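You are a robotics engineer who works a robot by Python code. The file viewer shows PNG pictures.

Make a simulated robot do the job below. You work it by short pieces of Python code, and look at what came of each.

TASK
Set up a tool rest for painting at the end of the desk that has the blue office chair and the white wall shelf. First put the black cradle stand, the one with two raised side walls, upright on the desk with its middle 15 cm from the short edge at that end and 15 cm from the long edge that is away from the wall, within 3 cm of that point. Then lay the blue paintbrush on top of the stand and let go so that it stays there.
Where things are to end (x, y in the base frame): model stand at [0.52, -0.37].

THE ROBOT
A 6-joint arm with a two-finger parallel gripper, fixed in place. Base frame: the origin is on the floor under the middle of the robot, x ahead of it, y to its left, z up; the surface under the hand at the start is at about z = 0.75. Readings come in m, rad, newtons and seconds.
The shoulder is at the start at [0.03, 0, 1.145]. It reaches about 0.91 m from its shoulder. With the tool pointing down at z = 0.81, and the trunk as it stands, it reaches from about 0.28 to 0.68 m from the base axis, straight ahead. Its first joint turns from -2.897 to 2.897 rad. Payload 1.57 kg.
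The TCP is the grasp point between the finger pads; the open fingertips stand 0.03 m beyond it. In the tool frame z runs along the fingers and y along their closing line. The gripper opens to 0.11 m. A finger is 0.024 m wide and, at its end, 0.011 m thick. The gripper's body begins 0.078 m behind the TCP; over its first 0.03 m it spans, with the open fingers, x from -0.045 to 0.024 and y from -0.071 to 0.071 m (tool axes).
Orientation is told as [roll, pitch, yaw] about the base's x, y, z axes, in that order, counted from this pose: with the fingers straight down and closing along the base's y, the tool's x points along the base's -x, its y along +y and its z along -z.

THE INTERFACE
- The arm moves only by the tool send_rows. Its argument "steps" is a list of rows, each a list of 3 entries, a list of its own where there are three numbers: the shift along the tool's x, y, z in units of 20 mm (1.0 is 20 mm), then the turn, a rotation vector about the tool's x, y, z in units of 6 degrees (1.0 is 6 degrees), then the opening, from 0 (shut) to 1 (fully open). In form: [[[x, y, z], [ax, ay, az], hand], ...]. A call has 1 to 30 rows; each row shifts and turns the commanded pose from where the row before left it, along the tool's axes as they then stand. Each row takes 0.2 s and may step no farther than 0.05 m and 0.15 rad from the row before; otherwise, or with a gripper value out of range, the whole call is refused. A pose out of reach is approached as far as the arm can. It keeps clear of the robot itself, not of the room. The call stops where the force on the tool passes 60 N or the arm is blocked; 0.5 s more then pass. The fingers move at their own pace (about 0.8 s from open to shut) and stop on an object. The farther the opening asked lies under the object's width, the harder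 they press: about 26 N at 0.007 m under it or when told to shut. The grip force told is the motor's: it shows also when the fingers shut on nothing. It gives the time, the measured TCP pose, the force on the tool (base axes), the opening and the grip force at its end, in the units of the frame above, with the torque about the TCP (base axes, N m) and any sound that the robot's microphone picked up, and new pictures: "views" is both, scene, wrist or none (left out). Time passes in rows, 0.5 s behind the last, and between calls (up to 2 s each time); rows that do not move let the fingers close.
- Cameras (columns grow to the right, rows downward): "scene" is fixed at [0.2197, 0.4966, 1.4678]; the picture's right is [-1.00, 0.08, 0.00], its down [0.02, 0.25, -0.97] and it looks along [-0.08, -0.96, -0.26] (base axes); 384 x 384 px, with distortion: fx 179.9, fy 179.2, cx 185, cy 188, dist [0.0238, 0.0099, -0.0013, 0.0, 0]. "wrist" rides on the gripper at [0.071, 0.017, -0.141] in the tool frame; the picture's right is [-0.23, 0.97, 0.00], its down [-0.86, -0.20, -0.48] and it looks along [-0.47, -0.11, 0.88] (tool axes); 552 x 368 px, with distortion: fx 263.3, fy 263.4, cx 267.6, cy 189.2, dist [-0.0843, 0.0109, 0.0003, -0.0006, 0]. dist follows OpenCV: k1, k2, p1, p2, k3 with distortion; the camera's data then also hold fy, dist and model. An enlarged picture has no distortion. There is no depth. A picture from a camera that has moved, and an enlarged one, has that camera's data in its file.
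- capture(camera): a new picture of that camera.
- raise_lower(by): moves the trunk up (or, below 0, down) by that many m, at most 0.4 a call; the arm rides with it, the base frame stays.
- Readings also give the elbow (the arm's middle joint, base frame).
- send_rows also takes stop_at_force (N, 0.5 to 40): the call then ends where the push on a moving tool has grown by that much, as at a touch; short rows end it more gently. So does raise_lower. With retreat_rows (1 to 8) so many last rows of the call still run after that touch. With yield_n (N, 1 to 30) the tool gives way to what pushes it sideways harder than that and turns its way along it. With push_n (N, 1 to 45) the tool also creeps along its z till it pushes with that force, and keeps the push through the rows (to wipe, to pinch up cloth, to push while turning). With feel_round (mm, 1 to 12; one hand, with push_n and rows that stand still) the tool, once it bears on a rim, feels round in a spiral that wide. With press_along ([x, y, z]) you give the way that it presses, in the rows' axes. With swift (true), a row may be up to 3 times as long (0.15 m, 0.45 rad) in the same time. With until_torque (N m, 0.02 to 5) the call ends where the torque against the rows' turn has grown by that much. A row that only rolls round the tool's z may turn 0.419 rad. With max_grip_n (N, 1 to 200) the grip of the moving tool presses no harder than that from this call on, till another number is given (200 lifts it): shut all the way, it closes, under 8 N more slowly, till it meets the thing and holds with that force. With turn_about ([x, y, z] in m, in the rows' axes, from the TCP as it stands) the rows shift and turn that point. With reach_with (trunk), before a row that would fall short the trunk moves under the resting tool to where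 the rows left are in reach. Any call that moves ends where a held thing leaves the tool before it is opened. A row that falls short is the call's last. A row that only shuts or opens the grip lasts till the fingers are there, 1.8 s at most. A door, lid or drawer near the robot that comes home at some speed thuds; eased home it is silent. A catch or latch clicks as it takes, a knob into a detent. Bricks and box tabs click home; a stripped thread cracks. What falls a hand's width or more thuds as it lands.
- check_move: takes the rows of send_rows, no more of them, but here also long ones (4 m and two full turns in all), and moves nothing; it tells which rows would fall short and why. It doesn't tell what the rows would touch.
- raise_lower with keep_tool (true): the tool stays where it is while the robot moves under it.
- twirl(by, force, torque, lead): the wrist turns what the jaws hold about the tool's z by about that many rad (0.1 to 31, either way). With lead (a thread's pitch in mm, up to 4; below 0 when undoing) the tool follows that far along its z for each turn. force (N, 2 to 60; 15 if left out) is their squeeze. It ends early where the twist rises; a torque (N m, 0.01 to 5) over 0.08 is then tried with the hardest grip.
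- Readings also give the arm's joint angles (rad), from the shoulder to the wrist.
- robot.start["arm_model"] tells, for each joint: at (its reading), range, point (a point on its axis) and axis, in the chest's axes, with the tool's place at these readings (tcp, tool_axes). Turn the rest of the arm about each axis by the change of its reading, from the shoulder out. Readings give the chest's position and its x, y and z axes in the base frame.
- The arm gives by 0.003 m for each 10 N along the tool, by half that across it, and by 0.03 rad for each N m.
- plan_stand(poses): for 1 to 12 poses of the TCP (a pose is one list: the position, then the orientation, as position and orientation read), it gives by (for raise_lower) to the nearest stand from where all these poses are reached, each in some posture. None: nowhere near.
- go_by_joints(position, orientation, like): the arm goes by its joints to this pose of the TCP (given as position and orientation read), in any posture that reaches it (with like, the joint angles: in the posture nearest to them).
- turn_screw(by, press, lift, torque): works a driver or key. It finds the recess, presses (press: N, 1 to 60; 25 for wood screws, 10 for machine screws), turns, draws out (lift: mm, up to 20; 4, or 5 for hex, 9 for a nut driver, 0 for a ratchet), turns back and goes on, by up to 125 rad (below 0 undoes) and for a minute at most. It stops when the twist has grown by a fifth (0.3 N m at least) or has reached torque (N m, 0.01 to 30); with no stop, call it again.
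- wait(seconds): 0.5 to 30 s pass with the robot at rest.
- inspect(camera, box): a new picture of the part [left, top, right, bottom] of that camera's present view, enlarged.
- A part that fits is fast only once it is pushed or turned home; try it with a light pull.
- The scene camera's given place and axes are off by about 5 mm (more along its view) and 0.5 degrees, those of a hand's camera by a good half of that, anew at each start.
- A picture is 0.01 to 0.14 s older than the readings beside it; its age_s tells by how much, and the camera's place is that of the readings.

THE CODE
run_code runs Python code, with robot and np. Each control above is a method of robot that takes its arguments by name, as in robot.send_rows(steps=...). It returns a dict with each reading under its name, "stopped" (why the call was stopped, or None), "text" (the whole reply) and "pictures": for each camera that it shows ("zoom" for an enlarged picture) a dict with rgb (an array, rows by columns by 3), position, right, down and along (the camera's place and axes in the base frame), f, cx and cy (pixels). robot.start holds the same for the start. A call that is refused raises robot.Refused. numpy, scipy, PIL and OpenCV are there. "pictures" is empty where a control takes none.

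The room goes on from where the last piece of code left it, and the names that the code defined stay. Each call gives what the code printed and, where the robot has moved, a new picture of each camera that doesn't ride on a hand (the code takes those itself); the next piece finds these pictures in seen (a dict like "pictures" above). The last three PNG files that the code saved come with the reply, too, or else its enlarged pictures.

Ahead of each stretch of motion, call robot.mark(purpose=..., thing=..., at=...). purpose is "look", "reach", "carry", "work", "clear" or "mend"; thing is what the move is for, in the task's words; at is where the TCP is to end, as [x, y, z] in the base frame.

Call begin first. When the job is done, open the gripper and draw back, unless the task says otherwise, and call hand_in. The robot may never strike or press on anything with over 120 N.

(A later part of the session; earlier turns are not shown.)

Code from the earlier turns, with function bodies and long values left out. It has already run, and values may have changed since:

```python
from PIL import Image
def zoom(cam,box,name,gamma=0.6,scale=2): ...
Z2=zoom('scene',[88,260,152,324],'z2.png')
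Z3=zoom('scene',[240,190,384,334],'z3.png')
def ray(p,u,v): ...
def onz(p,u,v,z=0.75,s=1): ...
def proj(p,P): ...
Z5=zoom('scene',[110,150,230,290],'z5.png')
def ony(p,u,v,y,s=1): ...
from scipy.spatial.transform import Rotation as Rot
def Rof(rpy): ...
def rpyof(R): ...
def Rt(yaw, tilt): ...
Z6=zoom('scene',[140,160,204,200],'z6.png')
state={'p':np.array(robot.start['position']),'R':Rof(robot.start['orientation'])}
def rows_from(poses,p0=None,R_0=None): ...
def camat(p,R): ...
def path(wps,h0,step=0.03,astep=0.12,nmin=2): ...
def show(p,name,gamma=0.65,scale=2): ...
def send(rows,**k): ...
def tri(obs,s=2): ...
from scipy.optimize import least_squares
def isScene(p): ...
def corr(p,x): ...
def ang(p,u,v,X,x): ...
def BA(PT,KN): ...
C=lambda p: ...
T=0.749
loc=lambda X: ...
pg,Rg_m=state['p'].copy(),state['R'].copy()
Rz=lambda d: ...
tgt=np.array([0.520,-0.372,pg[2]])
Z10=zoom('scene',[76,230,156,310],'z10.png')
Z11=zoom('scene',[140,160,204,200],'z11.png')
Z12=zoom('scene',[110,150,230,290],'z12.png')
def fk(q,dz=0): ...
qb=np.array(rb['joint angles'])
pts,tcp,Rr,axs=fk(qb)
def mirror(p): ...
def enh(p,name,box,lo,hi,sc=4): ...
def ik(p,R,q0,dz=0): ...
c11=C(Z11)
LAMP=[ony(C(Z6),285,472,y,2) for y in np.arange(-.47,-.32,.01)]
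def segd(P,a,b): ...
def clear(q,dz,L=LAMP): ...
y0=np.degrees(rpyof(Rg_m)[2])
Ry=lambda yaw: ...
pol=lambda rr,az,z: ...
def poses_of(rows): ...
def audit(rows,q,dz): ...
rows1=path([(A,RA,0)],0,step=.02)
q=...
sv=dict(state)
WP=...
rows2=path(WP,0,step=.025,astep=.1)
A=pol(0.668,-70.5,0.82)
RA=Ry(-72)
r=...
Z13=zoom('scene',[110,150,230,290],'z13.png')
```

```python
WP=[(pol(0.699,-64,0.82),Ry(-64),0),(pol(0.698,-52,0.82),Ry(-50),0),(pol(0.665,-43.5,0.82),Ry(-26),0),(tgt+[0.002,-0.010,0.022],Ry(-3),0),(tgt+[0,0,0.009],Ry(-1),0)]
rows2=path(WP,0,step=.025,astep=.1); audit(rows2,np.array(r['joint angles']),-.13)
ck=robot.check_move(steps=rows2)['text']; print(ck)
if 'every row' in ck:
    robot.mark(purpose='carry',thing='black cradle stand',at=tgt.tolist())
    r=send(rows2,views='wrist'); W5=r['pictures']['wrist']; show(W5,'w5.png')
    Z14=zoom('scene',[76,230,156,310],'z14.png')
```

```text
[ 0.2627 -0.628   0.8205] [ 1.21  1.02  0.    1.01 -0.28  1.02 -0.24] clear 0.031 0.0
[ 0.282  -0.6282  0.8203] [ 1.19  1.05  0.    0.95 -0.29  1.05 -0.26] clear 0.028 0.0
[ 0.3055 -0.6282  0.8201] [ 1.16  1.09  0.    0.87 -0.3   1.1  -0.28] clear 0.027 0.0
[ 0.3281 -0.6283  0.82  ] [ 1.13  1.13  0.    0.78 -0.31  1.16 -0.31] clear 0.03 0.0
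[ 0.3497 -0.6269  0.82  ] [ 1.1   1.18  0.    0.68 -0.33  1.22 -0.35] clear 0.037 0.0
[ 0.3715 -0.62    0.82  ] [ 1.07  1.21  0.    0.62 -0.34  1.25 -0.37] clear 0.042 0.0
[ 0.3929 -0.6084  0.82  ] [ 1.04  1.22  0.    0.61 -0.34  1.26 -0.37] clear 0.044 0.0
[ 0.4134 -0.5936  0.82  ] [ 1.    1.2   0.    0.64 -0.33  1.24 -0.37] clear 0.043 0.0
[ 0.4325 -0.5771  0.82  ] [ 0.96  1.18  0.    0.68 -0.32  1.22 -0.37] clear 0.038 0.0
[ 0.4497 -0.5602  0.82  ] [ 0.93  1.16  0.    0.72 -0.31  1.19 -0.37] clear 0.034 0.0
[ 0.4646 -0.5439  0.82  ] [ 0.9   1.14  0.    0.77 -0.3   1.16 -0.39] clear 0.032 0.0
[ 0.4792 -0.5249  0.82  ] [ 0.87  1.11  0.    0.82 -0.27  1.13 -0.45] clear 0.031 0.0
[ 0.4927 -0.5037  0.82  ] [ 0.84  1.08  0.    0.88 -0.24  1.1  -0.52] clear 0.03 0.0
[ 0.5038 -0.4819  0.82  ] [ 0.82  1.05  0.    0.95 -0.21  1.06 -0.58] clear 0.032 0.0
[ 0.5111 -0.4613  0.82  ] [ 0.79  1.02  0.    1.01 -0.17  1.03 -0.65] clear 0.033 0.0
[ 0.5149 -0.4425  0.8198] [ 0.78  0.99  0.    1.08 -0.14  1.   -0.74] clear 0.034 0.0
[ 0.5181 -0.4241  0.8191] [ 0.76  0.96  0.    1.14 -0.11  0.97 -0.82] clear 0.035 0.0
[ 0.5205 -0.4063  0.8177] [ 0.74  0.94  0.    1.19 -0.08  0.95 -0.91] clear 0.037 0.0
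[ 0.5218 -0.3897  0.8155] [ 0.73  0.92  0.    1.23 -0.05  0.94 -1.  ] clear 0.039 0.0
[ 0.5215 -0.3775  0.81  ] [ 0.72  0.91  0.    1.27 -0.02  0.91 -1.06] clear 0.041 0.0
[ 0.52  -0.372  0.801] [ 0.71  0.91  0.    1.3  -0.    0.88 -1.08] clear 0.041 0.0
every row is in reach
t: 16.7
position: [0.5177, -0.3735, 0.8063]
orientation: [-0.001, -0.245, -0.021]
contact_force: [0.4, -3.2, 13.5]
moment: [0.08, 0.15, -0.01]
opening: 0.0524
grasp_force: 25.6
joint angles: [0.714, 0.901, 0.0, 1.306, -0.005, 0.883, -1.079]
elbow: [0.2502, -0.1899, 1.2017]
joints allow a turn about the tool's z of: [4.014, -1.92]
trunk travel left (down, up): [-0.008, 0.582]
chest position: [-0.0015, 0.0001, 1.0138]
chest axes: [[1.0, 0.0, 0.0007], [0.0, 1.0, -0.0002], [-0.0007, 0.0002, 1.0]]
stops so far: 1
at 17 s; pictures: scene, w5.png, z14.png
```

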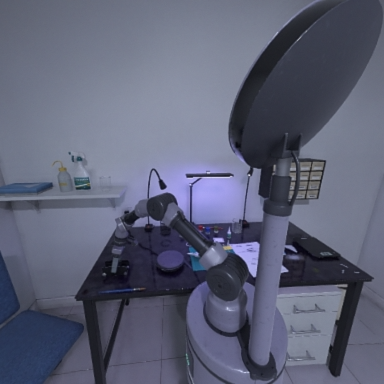

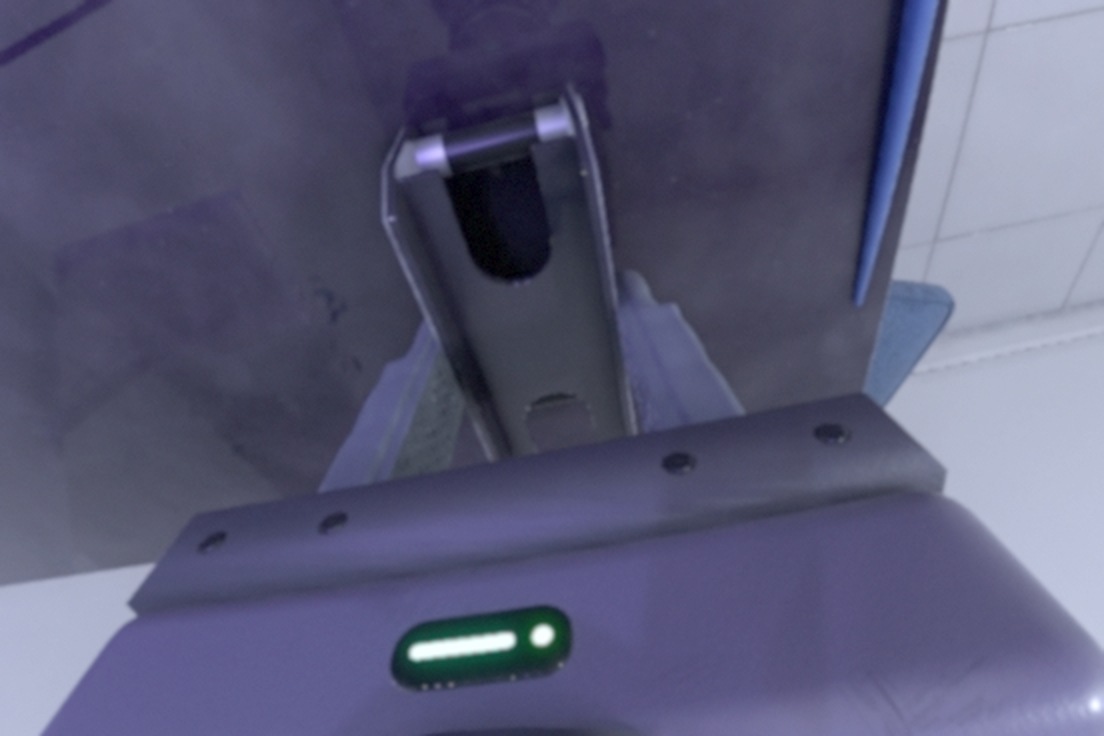

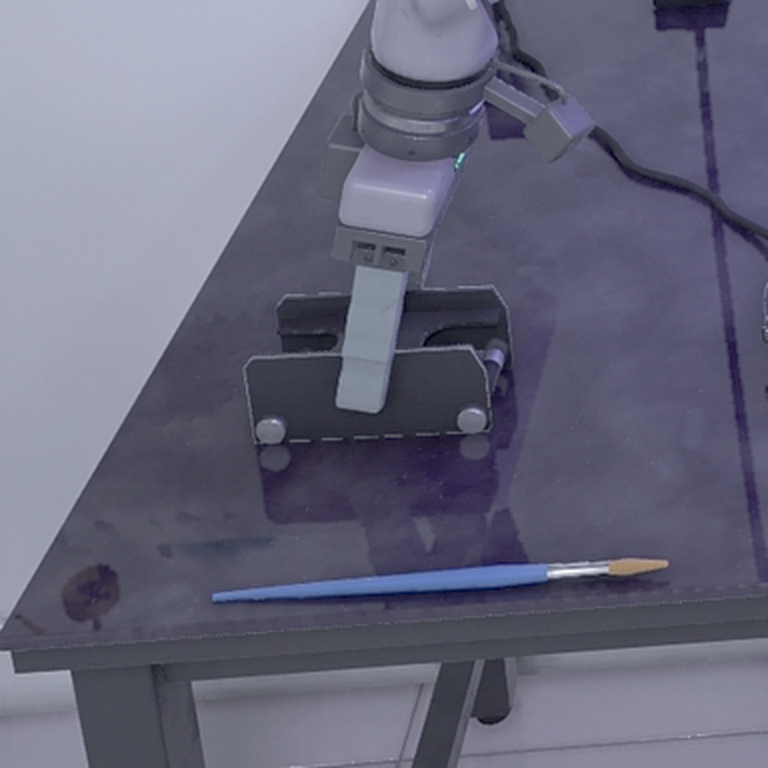

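```python
p5,R5=state['p'].copy(),state['R'].copy()
c=C(Z14)
print('stand bottom',onz(c,255,444,T,2),onz(c,490,432,T,2),'top',[onz(c,u,v,.804,2) for u,v in[(251,358),(470,347),(285,296),(494,287)]])
print('brush end',tri([(C(W5),859,305),(C(Z2),121,389)]))
print('edge',[onz(C(W5),u,v,T,2) for u,v in[(947,5),(905,222),(865,390)]])
Z15=zoom('scene',[96,248,138,290],'z15.png')
Z16=zoom('scene',[92,264,148,320],'z16.png',scale=3)
W5z=zoom('wrist',[340,0,552,200],'w5z.png')
```

```text
stand bottom [ 0.5921 -0.3504  0.749 ] [ 0.4623 -0.3468  0.749 ] top [array([ 0.5881, -0.3526,  0.804 ]), array([ 0.4688, -0.3497,  0.804 ]), array([ 0.5866, -0.4051,  0.804 ]), array([ 0.4665, -0.4011,  0.804 ])]
brush end (array([ 0.5743, -0.2412,  0.7507]), array([0.0016, 0.0016]))
edge [array([ 0.4621, -0.2286,  0.749 ]), array([ 0.5366, -0.2279,  0.749 ]), array([ 0.6305, -0.2277,  0.749 ])]
at 17 s; pictures: z15.png, z16.png, w5z.png
```

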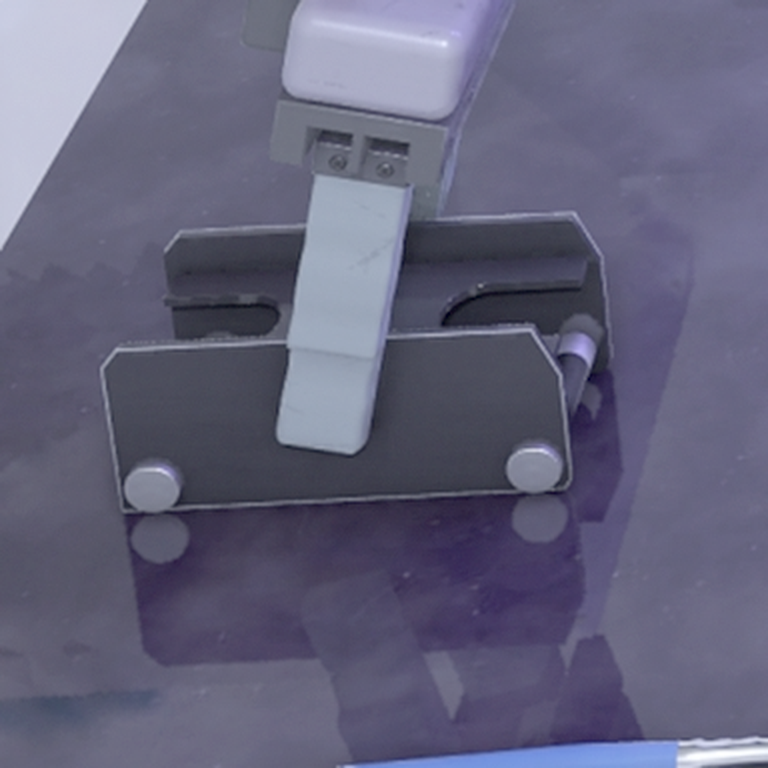

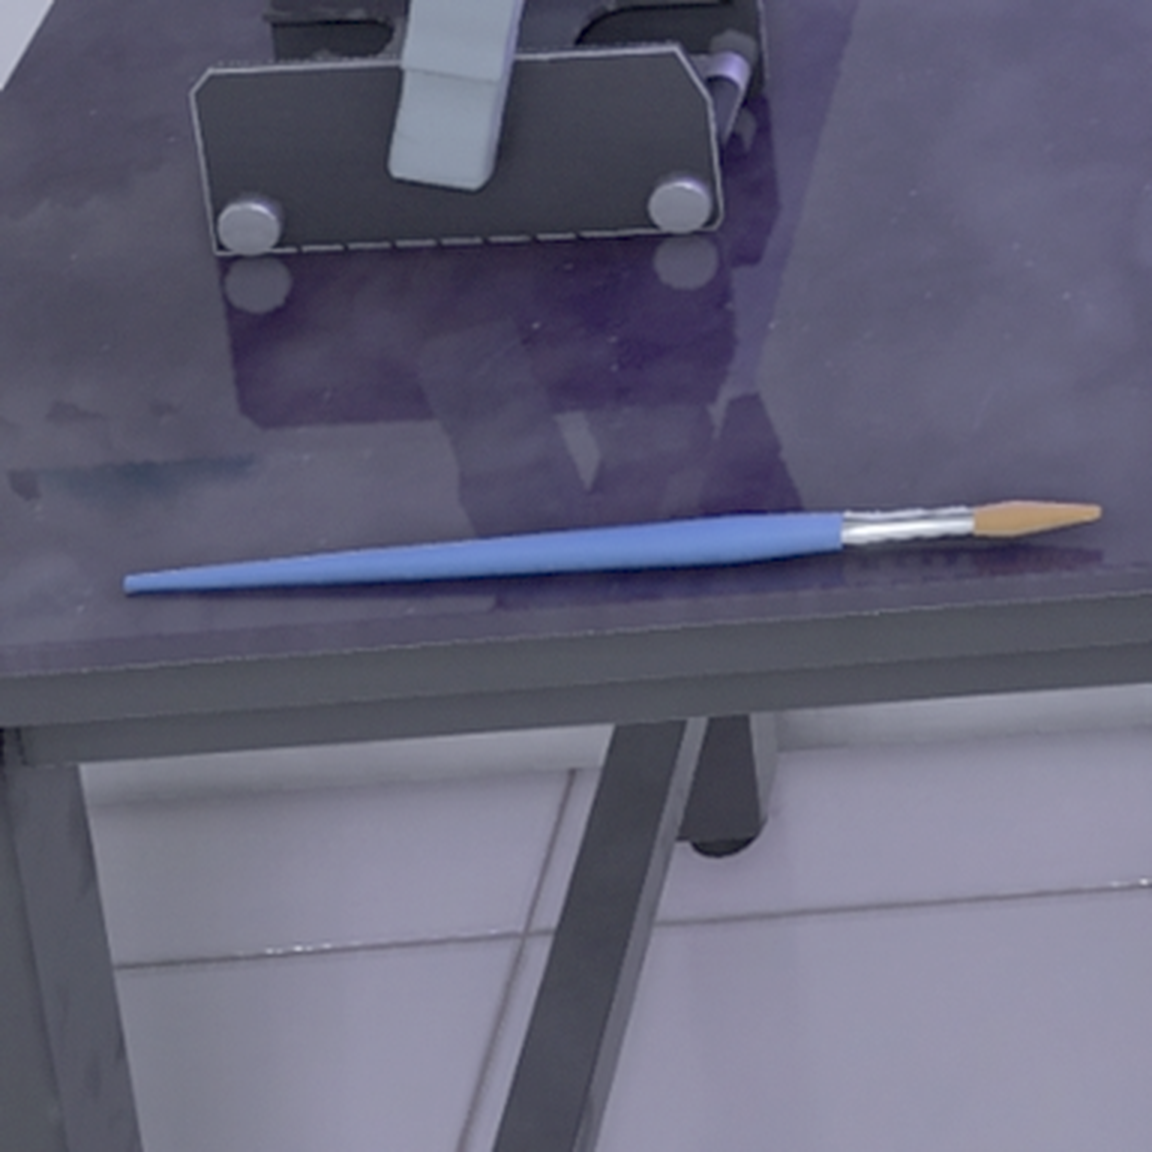

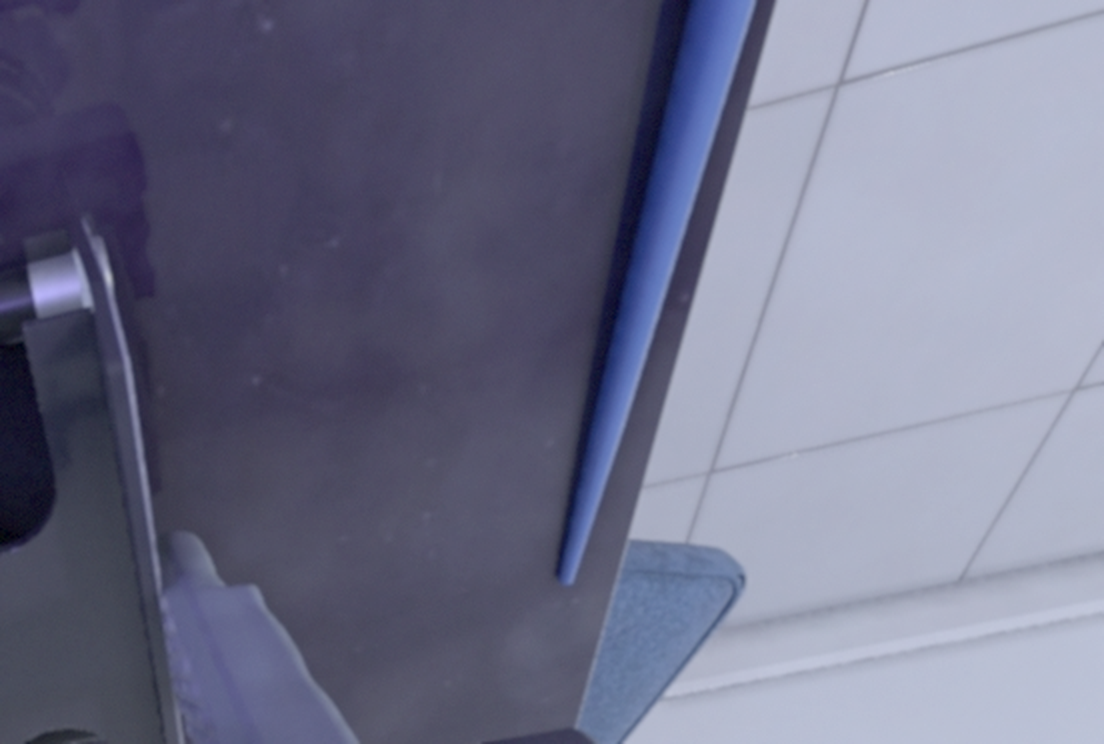

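```python
U=np.arange(125,1101); D=np.interp(U,[125,300,500,720,842,843,975,1020,1100],[19,34,43,49,37,33,28,37,12]); uc=(U*D**2).sum()/(D**2).sum()
bc=onz(C(Z16),uc,np.interp(uc,[125,1100],[585,512]),.7545,3); print('centroid',uc,bc)
print('wrist axis',onz(C(W5z),722,2,.7545,2),onz(C(W5z),566,580,.752,2))
state['p']=np.array([0.5196,-0.3738,0.8006])   # commanded pose (the arm gives under the 13 N)
robot.mark(purpose='clear',thing='black cradle stand',at=[0.515,-0.373,0.85])
rows=rows_from([(state['p']+[0,0,.004],state['R'],0.0),(state['p']+[0,0,.004],state['R'],0.72)])
pc=state['p']+[0,0,.004]
r=send(rows); state['p']=pc
Rb=Rt(-1.2,0); gb=np.array([0.461,-0.2395,0.781])
if r['opening']>0.07:
    robot.mark(purpose='reach',thing='blue paintbrush',at=gb.tolist())
    rows=path([([0.515,-0.3733,0.847],Rt(-1,11),.72),([0.495,-0.33,0.862],Rt(-1,6),.55),([0.467,-0.256,0.85],Rt(-1.2,1),.36),(gb+[0,0,0.03],Rb,.33)],.72,step=.025)
    audit(rows,np.array(r['joint angles']),-.13)
    r=send(rows,views='wrist'); W6=r['pictures']['wrist']; show(W6,'w6.png')
    Z17=zoom('scene',[88,245,152,309],'z17.png',scale=3)
```

```text
centroid 617.0585017681836 [ 0.4623 -0.2377  0.7545]
wrist axis [ 0.4536 -0.2407  0.7545] [ 0.5697 -0.2431  0.752 ]
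t: 17.8
position: [0.5198, -0.3728, 0.8034]
orientation: [-0.002, -0.246, -0.018]
contact_force: [0.7, 0.1, 0.3]
moment: [0.0, 0.03, -0.01]
opening: 0.0796
grasp_force: 0.1
joint angles: [0.712, 0.902, 0.0, 1.306, -0.003, 0.88, -1.079]
elbow: [0.2562, -0.1897, 1.1966]
joints allow a turn about the tool's z of: [4.014, -1.92]
trunk travel left (down, up): [-0.008, 0.582]
chest position: [0.0005, -0.0004, 1.0161]
chest axes: [[1.0, 0.0, -0.0001], [0.0, 1.0, 0.0001], [0.0001, -0.0001, 1.0]]
stops so far: 1
[ 0.5193 -0.3738  0.8163] [ 0.71  0.89  0.    1.28 -0.04  0.93 -1.07] clear 0.042 0.0
[ 0.5174 -0.3736  0.8364] [ 0.71  0.87  0.    1.25 -0.09  1.01 -1.06] clear 0.044 0.0
[ 0.5132 -0.3713  0.8506] [ 0.7   0.85  0.    1.23 -0.15  1.08 -1.05] clear 0.046 0.0
[ 0.5036 -0.3508  0.8592] [ 0.67  0.8   0.    1.3  -0.19  1.09 -1.01] clear 0.057 0.0
[ 0.4936 -0.3267  0.862 ] [ 0.64  0.75  0.    1.38 -0.22  1.09 -0.96] clear 0.069 0.0
[ 0.4845 -0.3035  0.8606] [ 0.61  0.71  0.    1.47 -0.23  1.06 -0.91] clear 0.08 0.0
[ 0.4757 -0.2798  0.8572] [ 0.57  0.67  0.    1.55 -0.24  1.03 -0.85] clear 0.093 0.0
[ 0.4687 -0.2606  0.852 ] [ 0.54  0.65  0.    1.6  -0.25  1.01 -0.8 ] clear 0.103 0.0
[ 0.4643 -0.2486  0.841 ] [ 0.52  0.65  0.    1.64 -0.25  0.98 -0.77] clear 0.106 0.0
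[ 0.4618 -0.2418  0.8218] [ 0.51  0.67  0.    1.67 -0.24  0.92 -0.74] clear 0.103 0.0
[ 0.461  -0.2395  0.811 ] [ 0.51  0.69  0.    1.68 -0.24  0.9  -0.72] clear 0.101 0.0
t: 20.6
position: [0.461, -0.2391, 0.8103]
orientation: [0.002, -0.001, -0.021]
contact_force: [0.1, -0.4, 0.1]
moment: [0.0, 0.0, -0.03]
opening: 0.0356
grasp_force: 0.1
joint angles: [0.508, 0.689, 0.0, 1.688, -0.23, 0.89, -0.723]
elbow: [0.2438, -0.1215, 1.2566]
joints allow a turn about the tool's z of: [3.665, -2.269]
trunk travel left (down, up): [-0.008, 0.582]
chest position: [0.0005, -0.0003, 1.0161]
chest axes: [[1.0, 0.0, -0.0001], [0.0, 1.0, 0.0], [0.0001, 0.0, 1.0]]
stops so far: 1
at 21 s; pictures: scene, w6.png, z17.png
```

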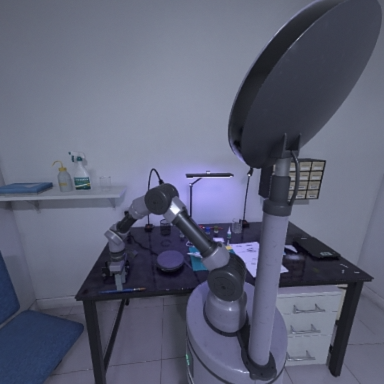

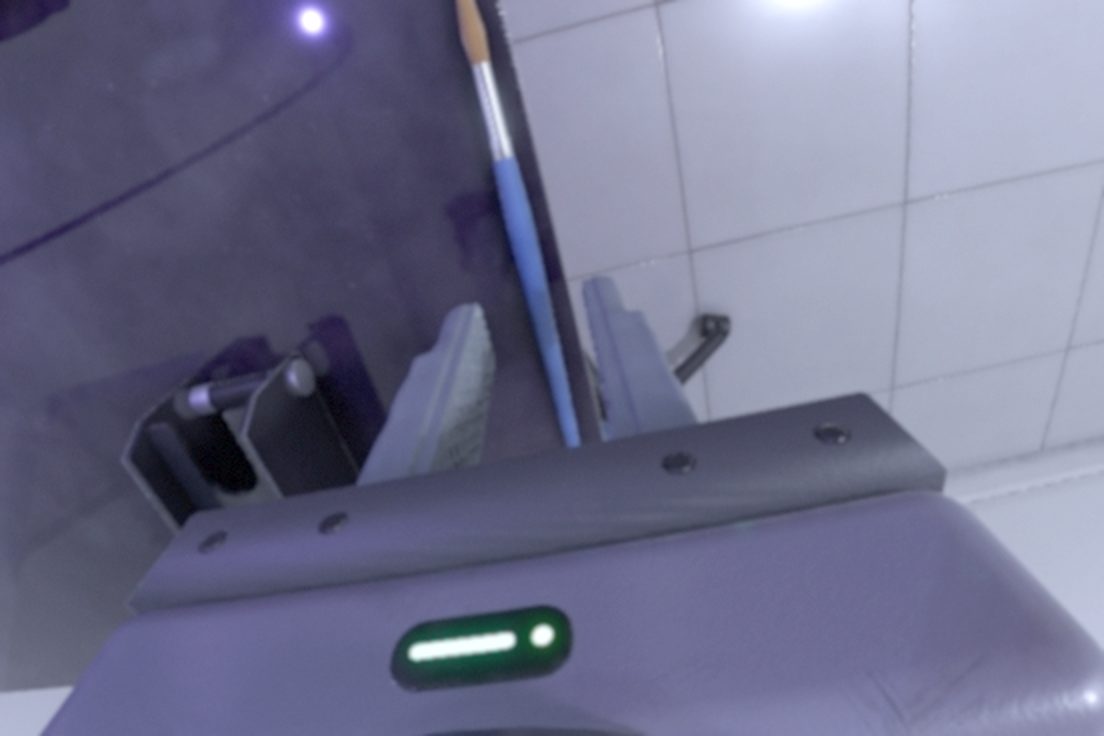

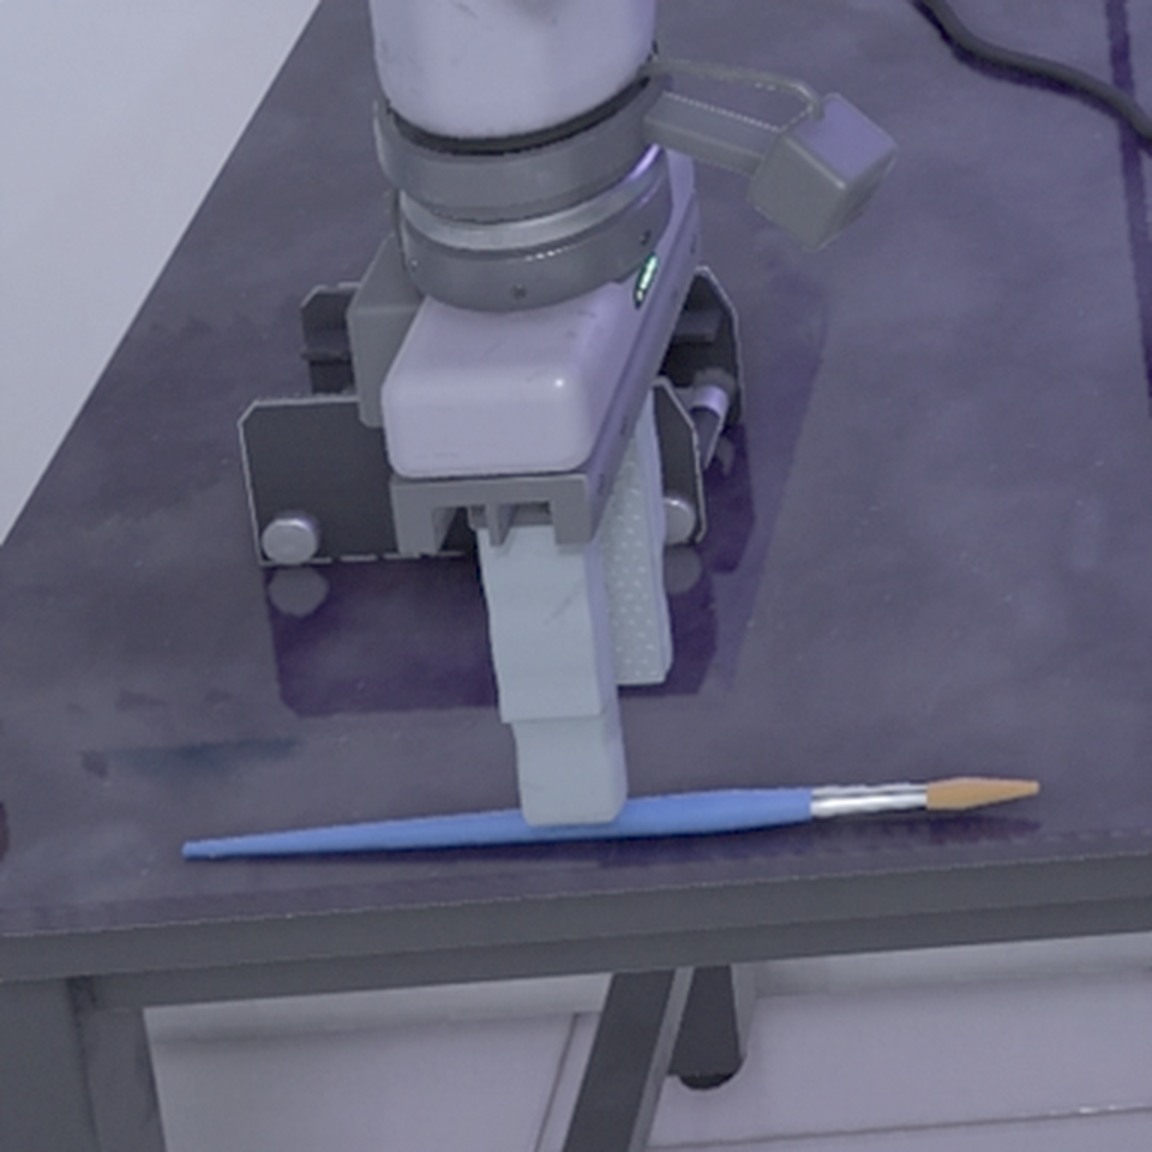

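```python
W6z=zoom('wrist',[150,0,400,230],'w6z.png')
W6s=zoom('wrist',[40,150,200,270],'w6s.png',gamma=.5)
def plane(p,a,b,s=2):
    o,d1=ray(p,(a[0]+.5)/s-.5,(a[1]+.5)/s-.5); _,d2=ray(p,(b[0]+.5)/s-.5,(b[1]+.5)/s-.5); n=np.cross(d1,d2); n/=np.linalg.norm(n); return n,n@o
def lineat(P1,P2,x):
    return np.linalg.solve(np.array([P1[0],P2[0],[1,0,0]]),[P1[1],P2[1],x])
Pa=plane(C(W5z),(722,2),(566,580)); Pb=plane(C(W6),(504,160),(573,445))
print('brush',[lineat(Pa,Pb,x) for x in(.41,.461,.57)])
Ea=plane(C(W5z),(776,2),(577,730)); Eb=plane(C(W6),(501,15),(566,280))
print('edge',[lineat(Ea,Eb,x) for x in(.42,.461,.5)])
print('ferrule',onz(C(W6),504,160,.756,2),onz(C(W6),481,63,.757,2))
```

```text
brush [array([ 0.41  , -0.2385,  0.7536]), array([ 0.461 , -0.2398,  0.7528]), array([ 0.57  , -0.2425,  0.7511])]
edge [array([ 0.42  , -0.2273,  0.7478]), array([ 0.461 , -0.2273,  0.748 ]), array([ 0.5   , -0.2272,  0.7481])]
ferrule [ 0.4075 -0.2382  0.756 ] [ 0.3763 -0.2371  0.757 ]
at 21 s; pictures: w6z.png, w6s.png
```

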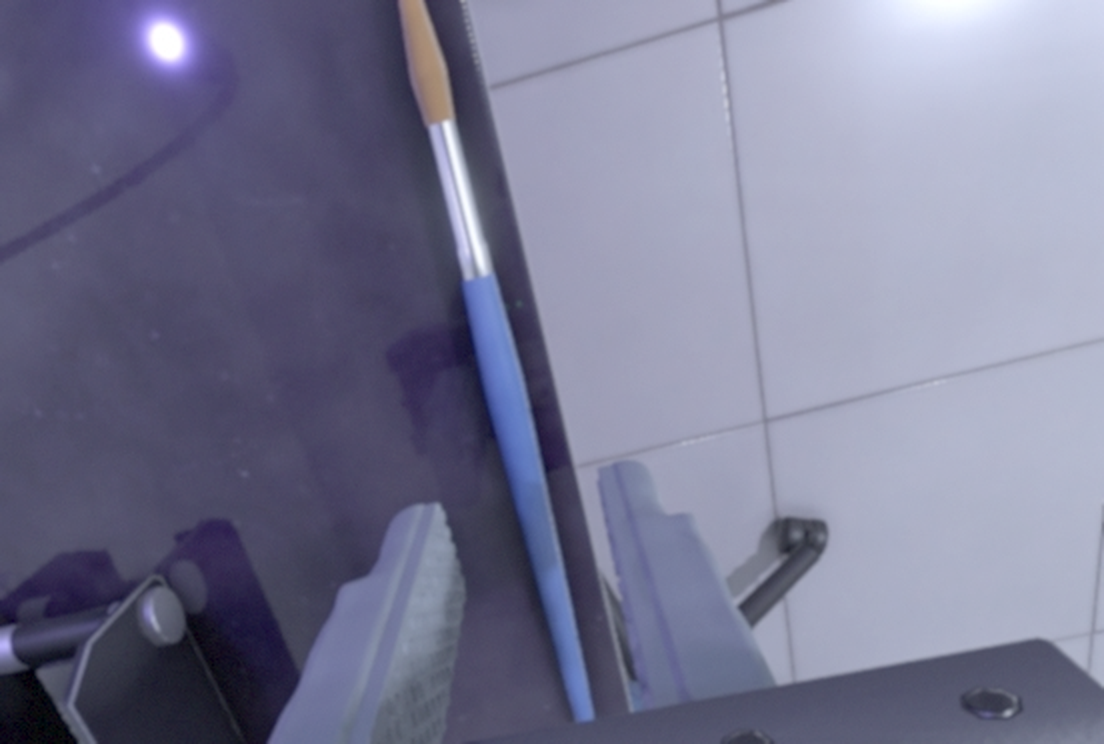

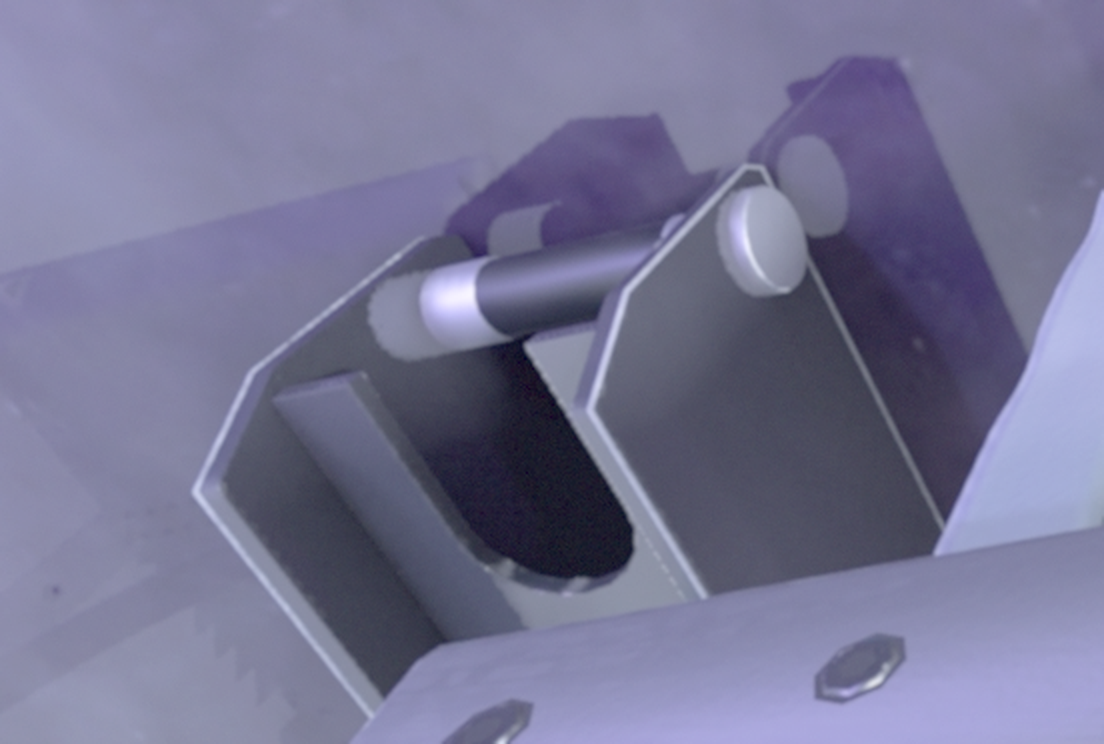

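```python
for n,a,b in [('topR(-y)',(208,489),(390,218)),('topL(+y)',(584,409),(587,172)),('notch',(572,594),(517,283)),('plate c1',(350,386),(445,177)),('plate c2',(527,346),(531,154))]:
    print(n,*tri([(C(W6s),*a),(C(W5),*b)]))
print([onz(C(W6s),u,v,.8035,2) for u,v in[(193,492),(222,485),(574,407),(596,409),(370,718),(708,596)]])
gb=np.array([0.461,-0.2397,0.7800])
robot.mark(purpose='reach',thing='blue paintbrush',at=gb.tolist())
r=send(path([(gb,Rt(-1.4,0),.21)],.33,step=.012),stop_at_force=4,views='wrist')
W7=r['pictures']['wrist']; show(W7,'w7.png')
if not r['stopped']:
    r=send([[[0,0,0],[0,0,0],0.0]],max_grip_n=15,views='wrist')
    W8=r['pictures']['wrist']; show(W8,'w8.png')
Z18=zoom('scene',[104,272,136,304],'z18.png')
```

```text
topR(-y) [ 0.4643 -0.3971  0.8049] [0. 0.]
topL(+y) [ 0.4661 -0.3486  0.8031] [0.0002 0.0002]
notch [ 0.4977 -0.3739  0.7935] [0.0001 0.0001]
plate c1 [ 0.4612 -0.3832  0.7937] [0.0009 0.0009]
plate c2 [ 0.4624 -0.3609  0.791 ] [0.0007 0.0007]
[array([ 0.465 , -0.4009,  0.8035]), array([ 0.4649, -0.3968,  0.8035]), array([ 0.4652, -0.3492,  0.8035]), array([ 0.4661, -0.3468,  0.8035]), array([ 0.5039, -0.402 ,  0.8035]), array([ 0.4957, -0.3478,  0.8035])]
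t: 22.3
position: [0.4609, -0.2386, 0.7814]
orientation: [0.004, -0.001, -0.021]
contact_force: [0.0, 0.6, 0.4]
moment: [0.0, 0.0, 0.0]
opening: 0.0242
grasp_force: 0.0
joint angles: [0.508, 0.747, 0.0, 1.691, -0.211, 0.82, -0.703]
elbow: [0.257, -0.1241, 1.2424]
joints allow a turn about the tool's z of: [3.665, -2.269]
trunk travel left (down, up): [-0.008, 0.582]
chest position: [0.0004, -0.0003, 1.0161]
chest axes: [[1.0, 0.0, 0.0], [0.0, 1.0, 0.0], [0.0, 0.0, 1.0]]
stops so far: 1
t: 24.2
position: [0.4609, -0.2386, 0.7814]
orientation: [0.004, -0.001, -0.028]
contact_force: [0.5, 0.1, 1.2]
mean force: [-0.02, -0.11, -0.13]
moment: [0.0, -0.01, 0.02]
opening: 0.0072
grasp_force: 15.4
joint angles: [0.508, 0.745, 0.0, 1.693, -0.211, 0.82, -0.696]
elbow: [0.257, -0.1241, 1.2424]
joints allow a turn about the tool's z of: [3.665, -2.269]
trunk travel left (down, up): [-0.008, 0.582]
chest position: [0.0004, -0.0003, 1.0161]
chest axes: [[1.0, 0.0, 0.0], [0.0, 1.0, 0.0], [0.0, 0.0, 1.0]]
stops so far: 1
at 24 s; pictures: scene, w7.png, w8.png, z18.png
```

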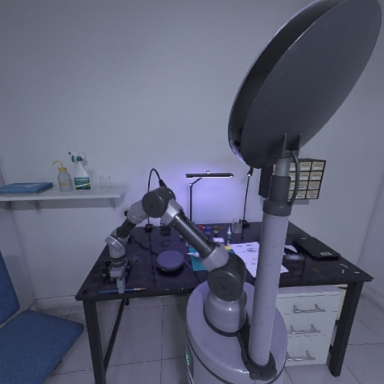

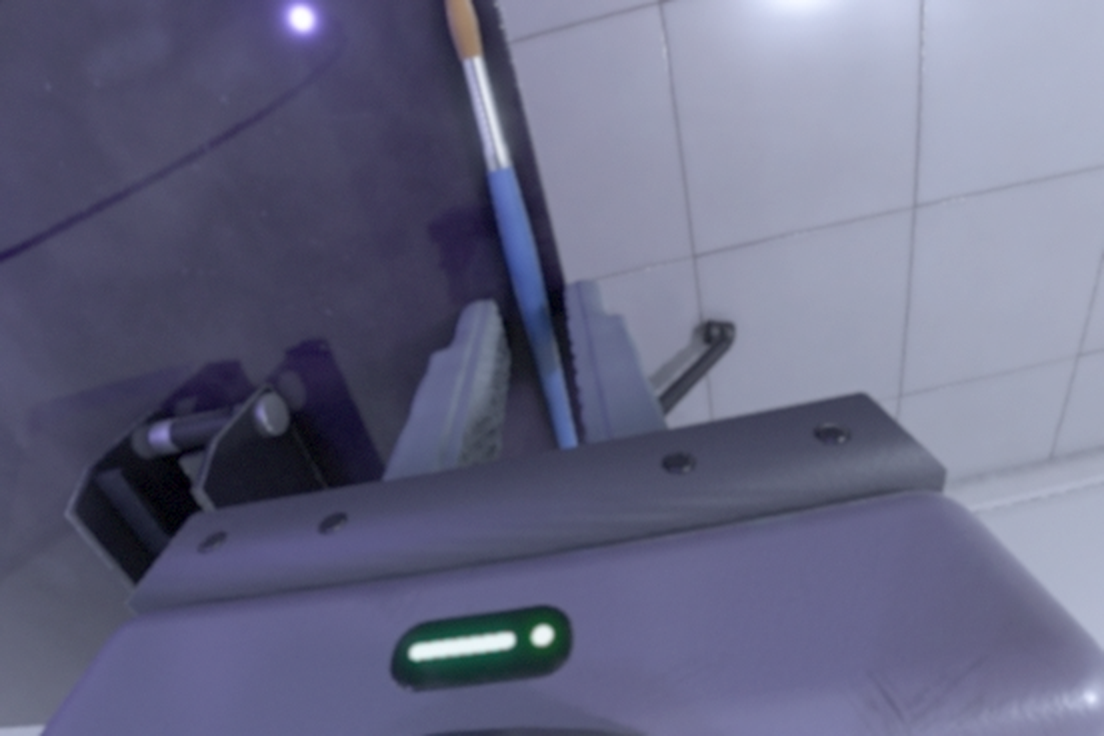

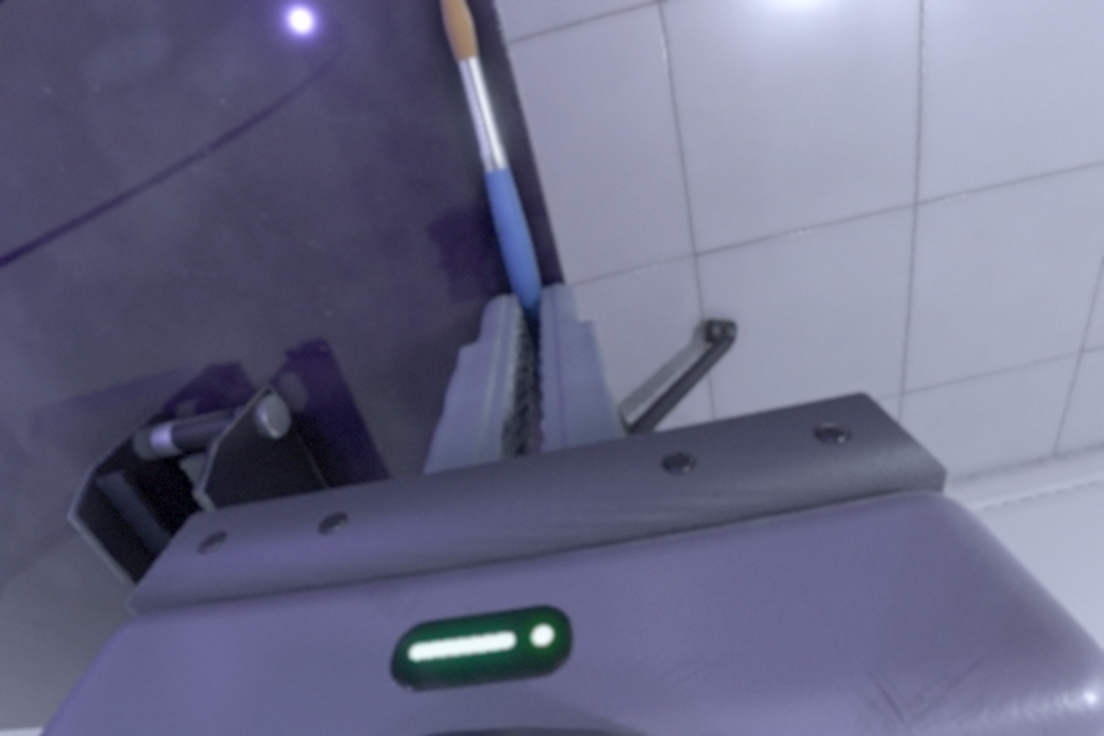

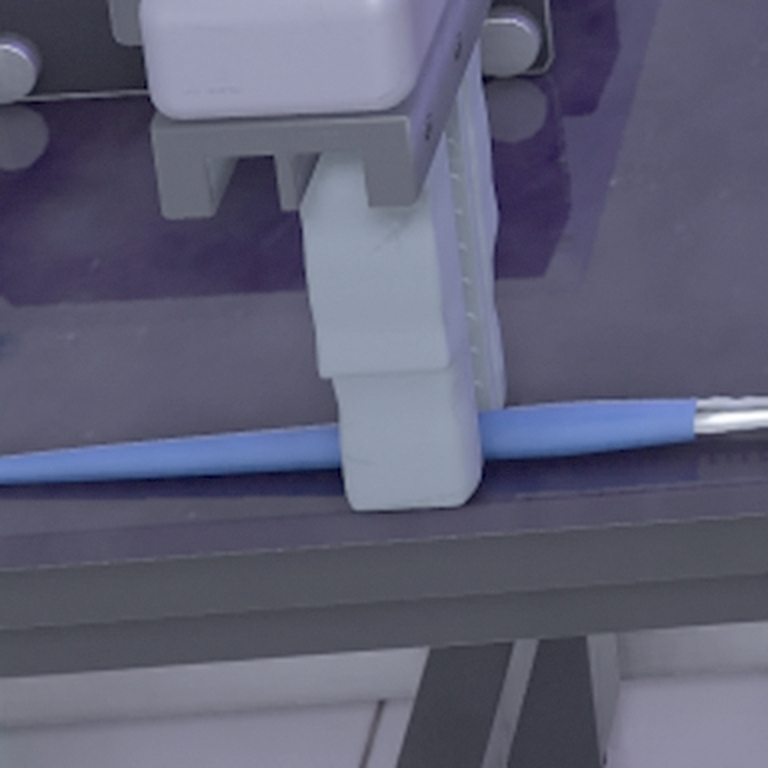

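```python
W8z=zoom('wrist',[205,95,325,195],'w8z.png')
def crop(p,box,sc,g=.6):
    im=(255*(p['rgb'][box[1]:box[3],box[0]:box[2]]/255.)**g).astype(np.uint8); I=Image.fromarray(im); return np.array(I.resize((I.width*sc,I.height*sc),Image.BICUBIC))
Image.fromarray(np.hstack([crop(Z12,(140,175,220,285),7),crop(Z13,(140,175,220,285),7)])).save('cmp.png')
Z19=zoom('scene',[148,215,192,259],'z19.png')
```

```text
at 24 s; pictures: w8z.png, cmp.png, z19.png
```

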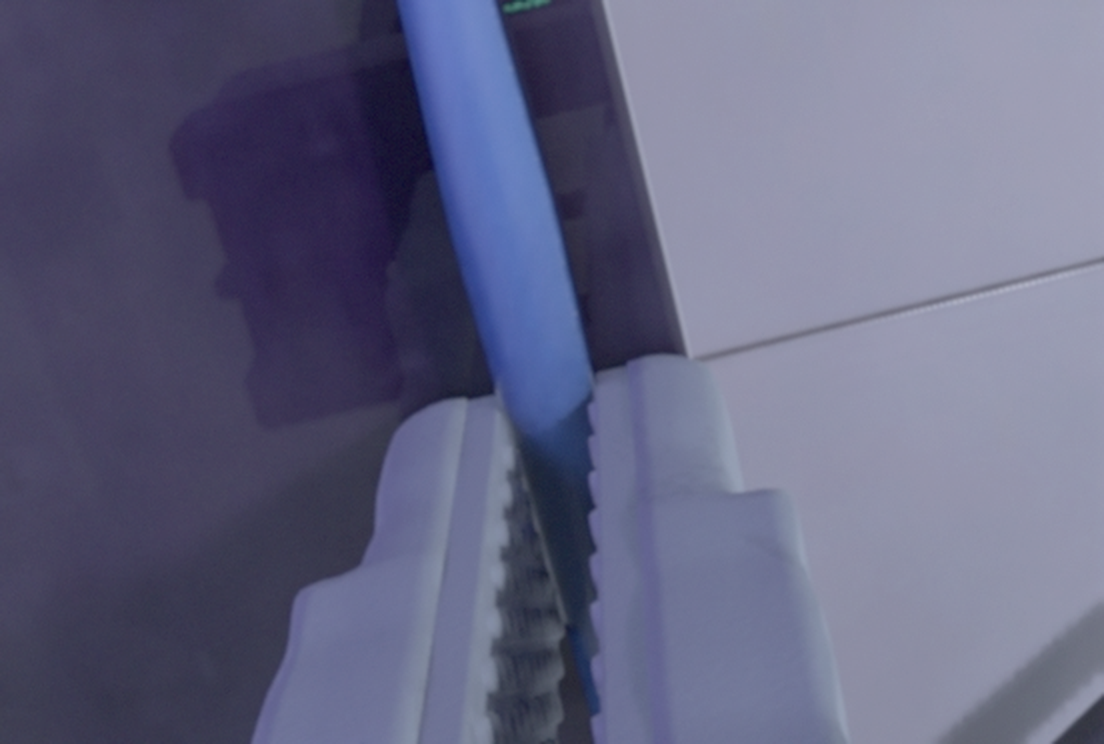

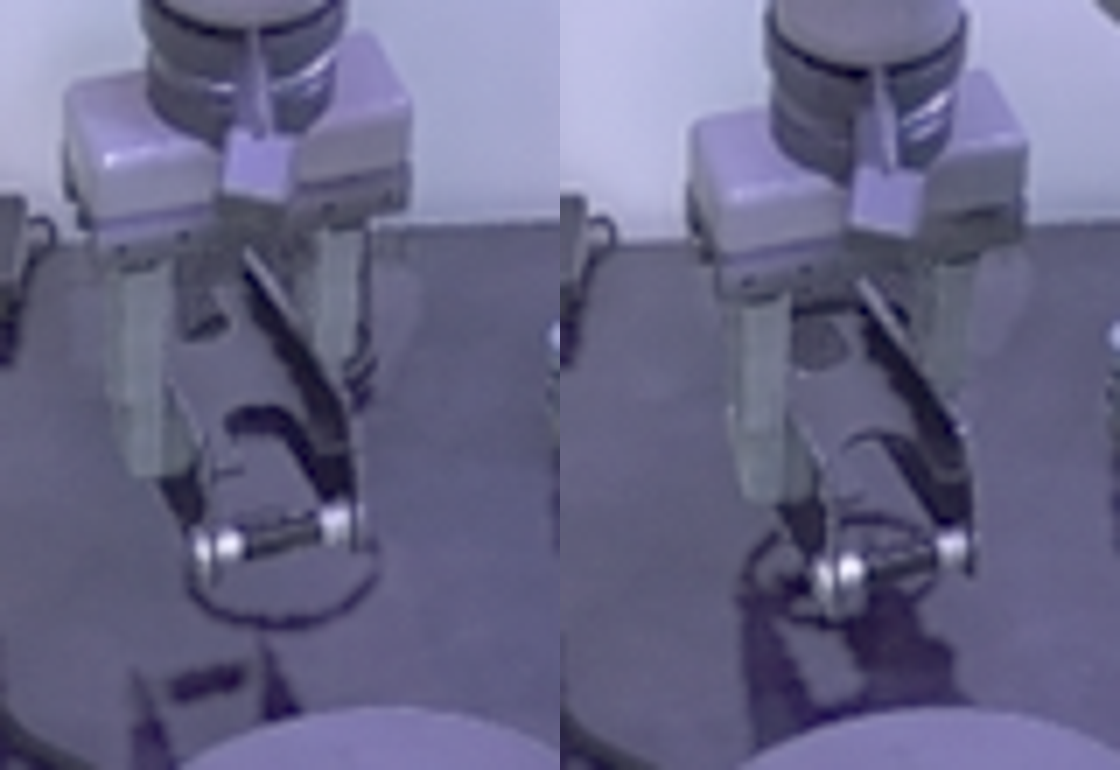

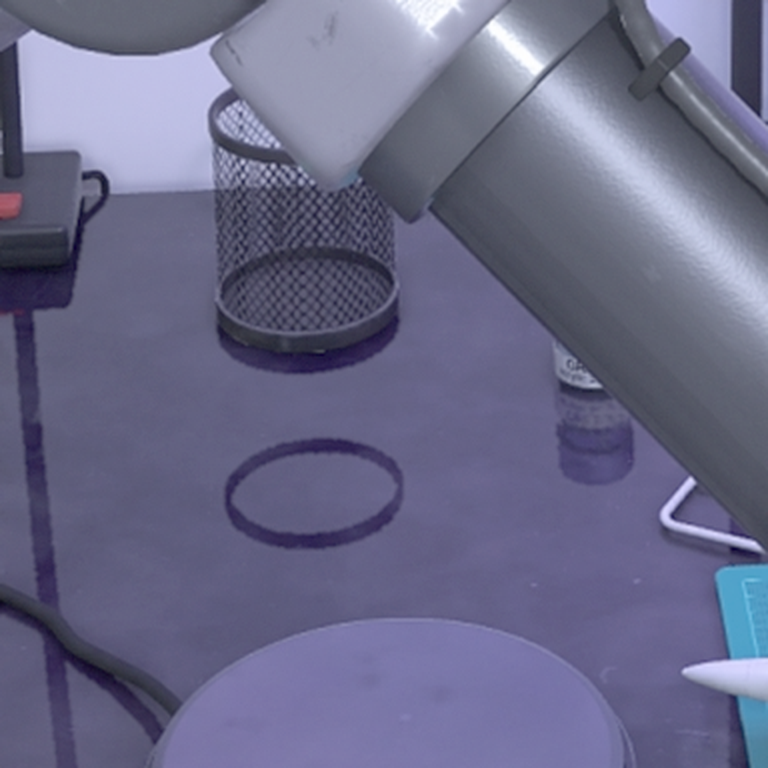

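```python
c=C(Z18)
print('finger outer bottom',[ony(c,410,508,y,2) for y in(-.2240,-.2255,-.227)])
print('brush axis',ony(c,340,446.5,-.2388,2),ony(c,483,435,-.2382,2), 'dia',np.linalg.norm(np.cross(ray(c,483/2,411/2)[1],ray(c,483/2,459/2)[1]))*1.05)
print('desk edge',ony(c,410,528,-.2273,2))
cw=C(W8z); print('tips',onz(cw,497,395,.7514,2),onz(cw,596,374,.7514,2),onz(cw,700,361,.7514,2),onz(cw,400,425,.753,2))
```

```text
finger outer bottom [array([ 0.4635, -0.224 ,  0.7521]), array([ 0.464 , -0.2255,  0.7506]), array([ 0.4646, -0.227 ,  0.7492])]
brush axis [ 0.4807 -0.2388  0.7541] [ 0.4523 -0.2382  0.7548] dia 0.008536329624271841
desk edge [ 0.4651 -0.2273  0.744 ]
tips [ 0.4492 -0.2438  0.7514] [ 0.4495 -0.2343  0.7514] [ 0.4507 -0.2247  0.7514] [ 0.4492 -0.2531  0.753 ]
at 24 s; pictures: none, as the robot has not moved
```

```python
state['p']=np.array([0.461,-0.2394,0.7808])
Rp=Rt(-1.3,0); state['R']=Rt(-1.4,0)
pl=np.array([0.523,-0.3740,0.8255])
robot.mark(purpose='carry',thing='blue paintbrush',at=pl.tolist())
rows=path([([0.463,-0.246,0.815],Rp,0),([0.478,-0.282,0.853],Rp,0),([0.508,-0.345,0.860],Rp,0),([pl[0],pl[1],0.848],Rp,0)],0,step=.02)
print(len(rows),robot.check_move(steps=rows)['text'])
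r=send(rows,views='wrist'); W9=r['pictures']['wrist']; show(W9,'w9.png')
W9z=zoom('wrist',[160,60,370,240],'w9z.png',gamma=.55)
Z20=zoom('scene',[88,240,152,304],'z20.png',scale=3)
```

```text
12 every row is in reach
t: 27.0
position: [0.5236, -0.3725, 0.8476]
orientation: [0.005, 0.003, -0.028]
contact_force: [0.6, -0.4, 0.4]
moment: [-0.01, 0.0, 0.01]
opening: 0.0072
grasp_force: 15.1
joint angles: [0.649, 1.007, 0.0, 0.925, -0.412, 1.44, -1.035]
elbow: [0.2766, -0.1874, 1.1667]
joints allow a turn about the tool's z of: [4.014, -1.92]
trunk travel left (down, up): [-0.008, 0.582]
chest position: [0.0005, -0.0004, 1.0161]
chest axes: [[1.0, 0.0, -0.0001], [0.0, 1.0, 0.0001], [0.0001, -0.0001, 1.0]]
stops so far: 1
at 27 s; pictures: scene, w9.png, w9z.png, z20.png
```

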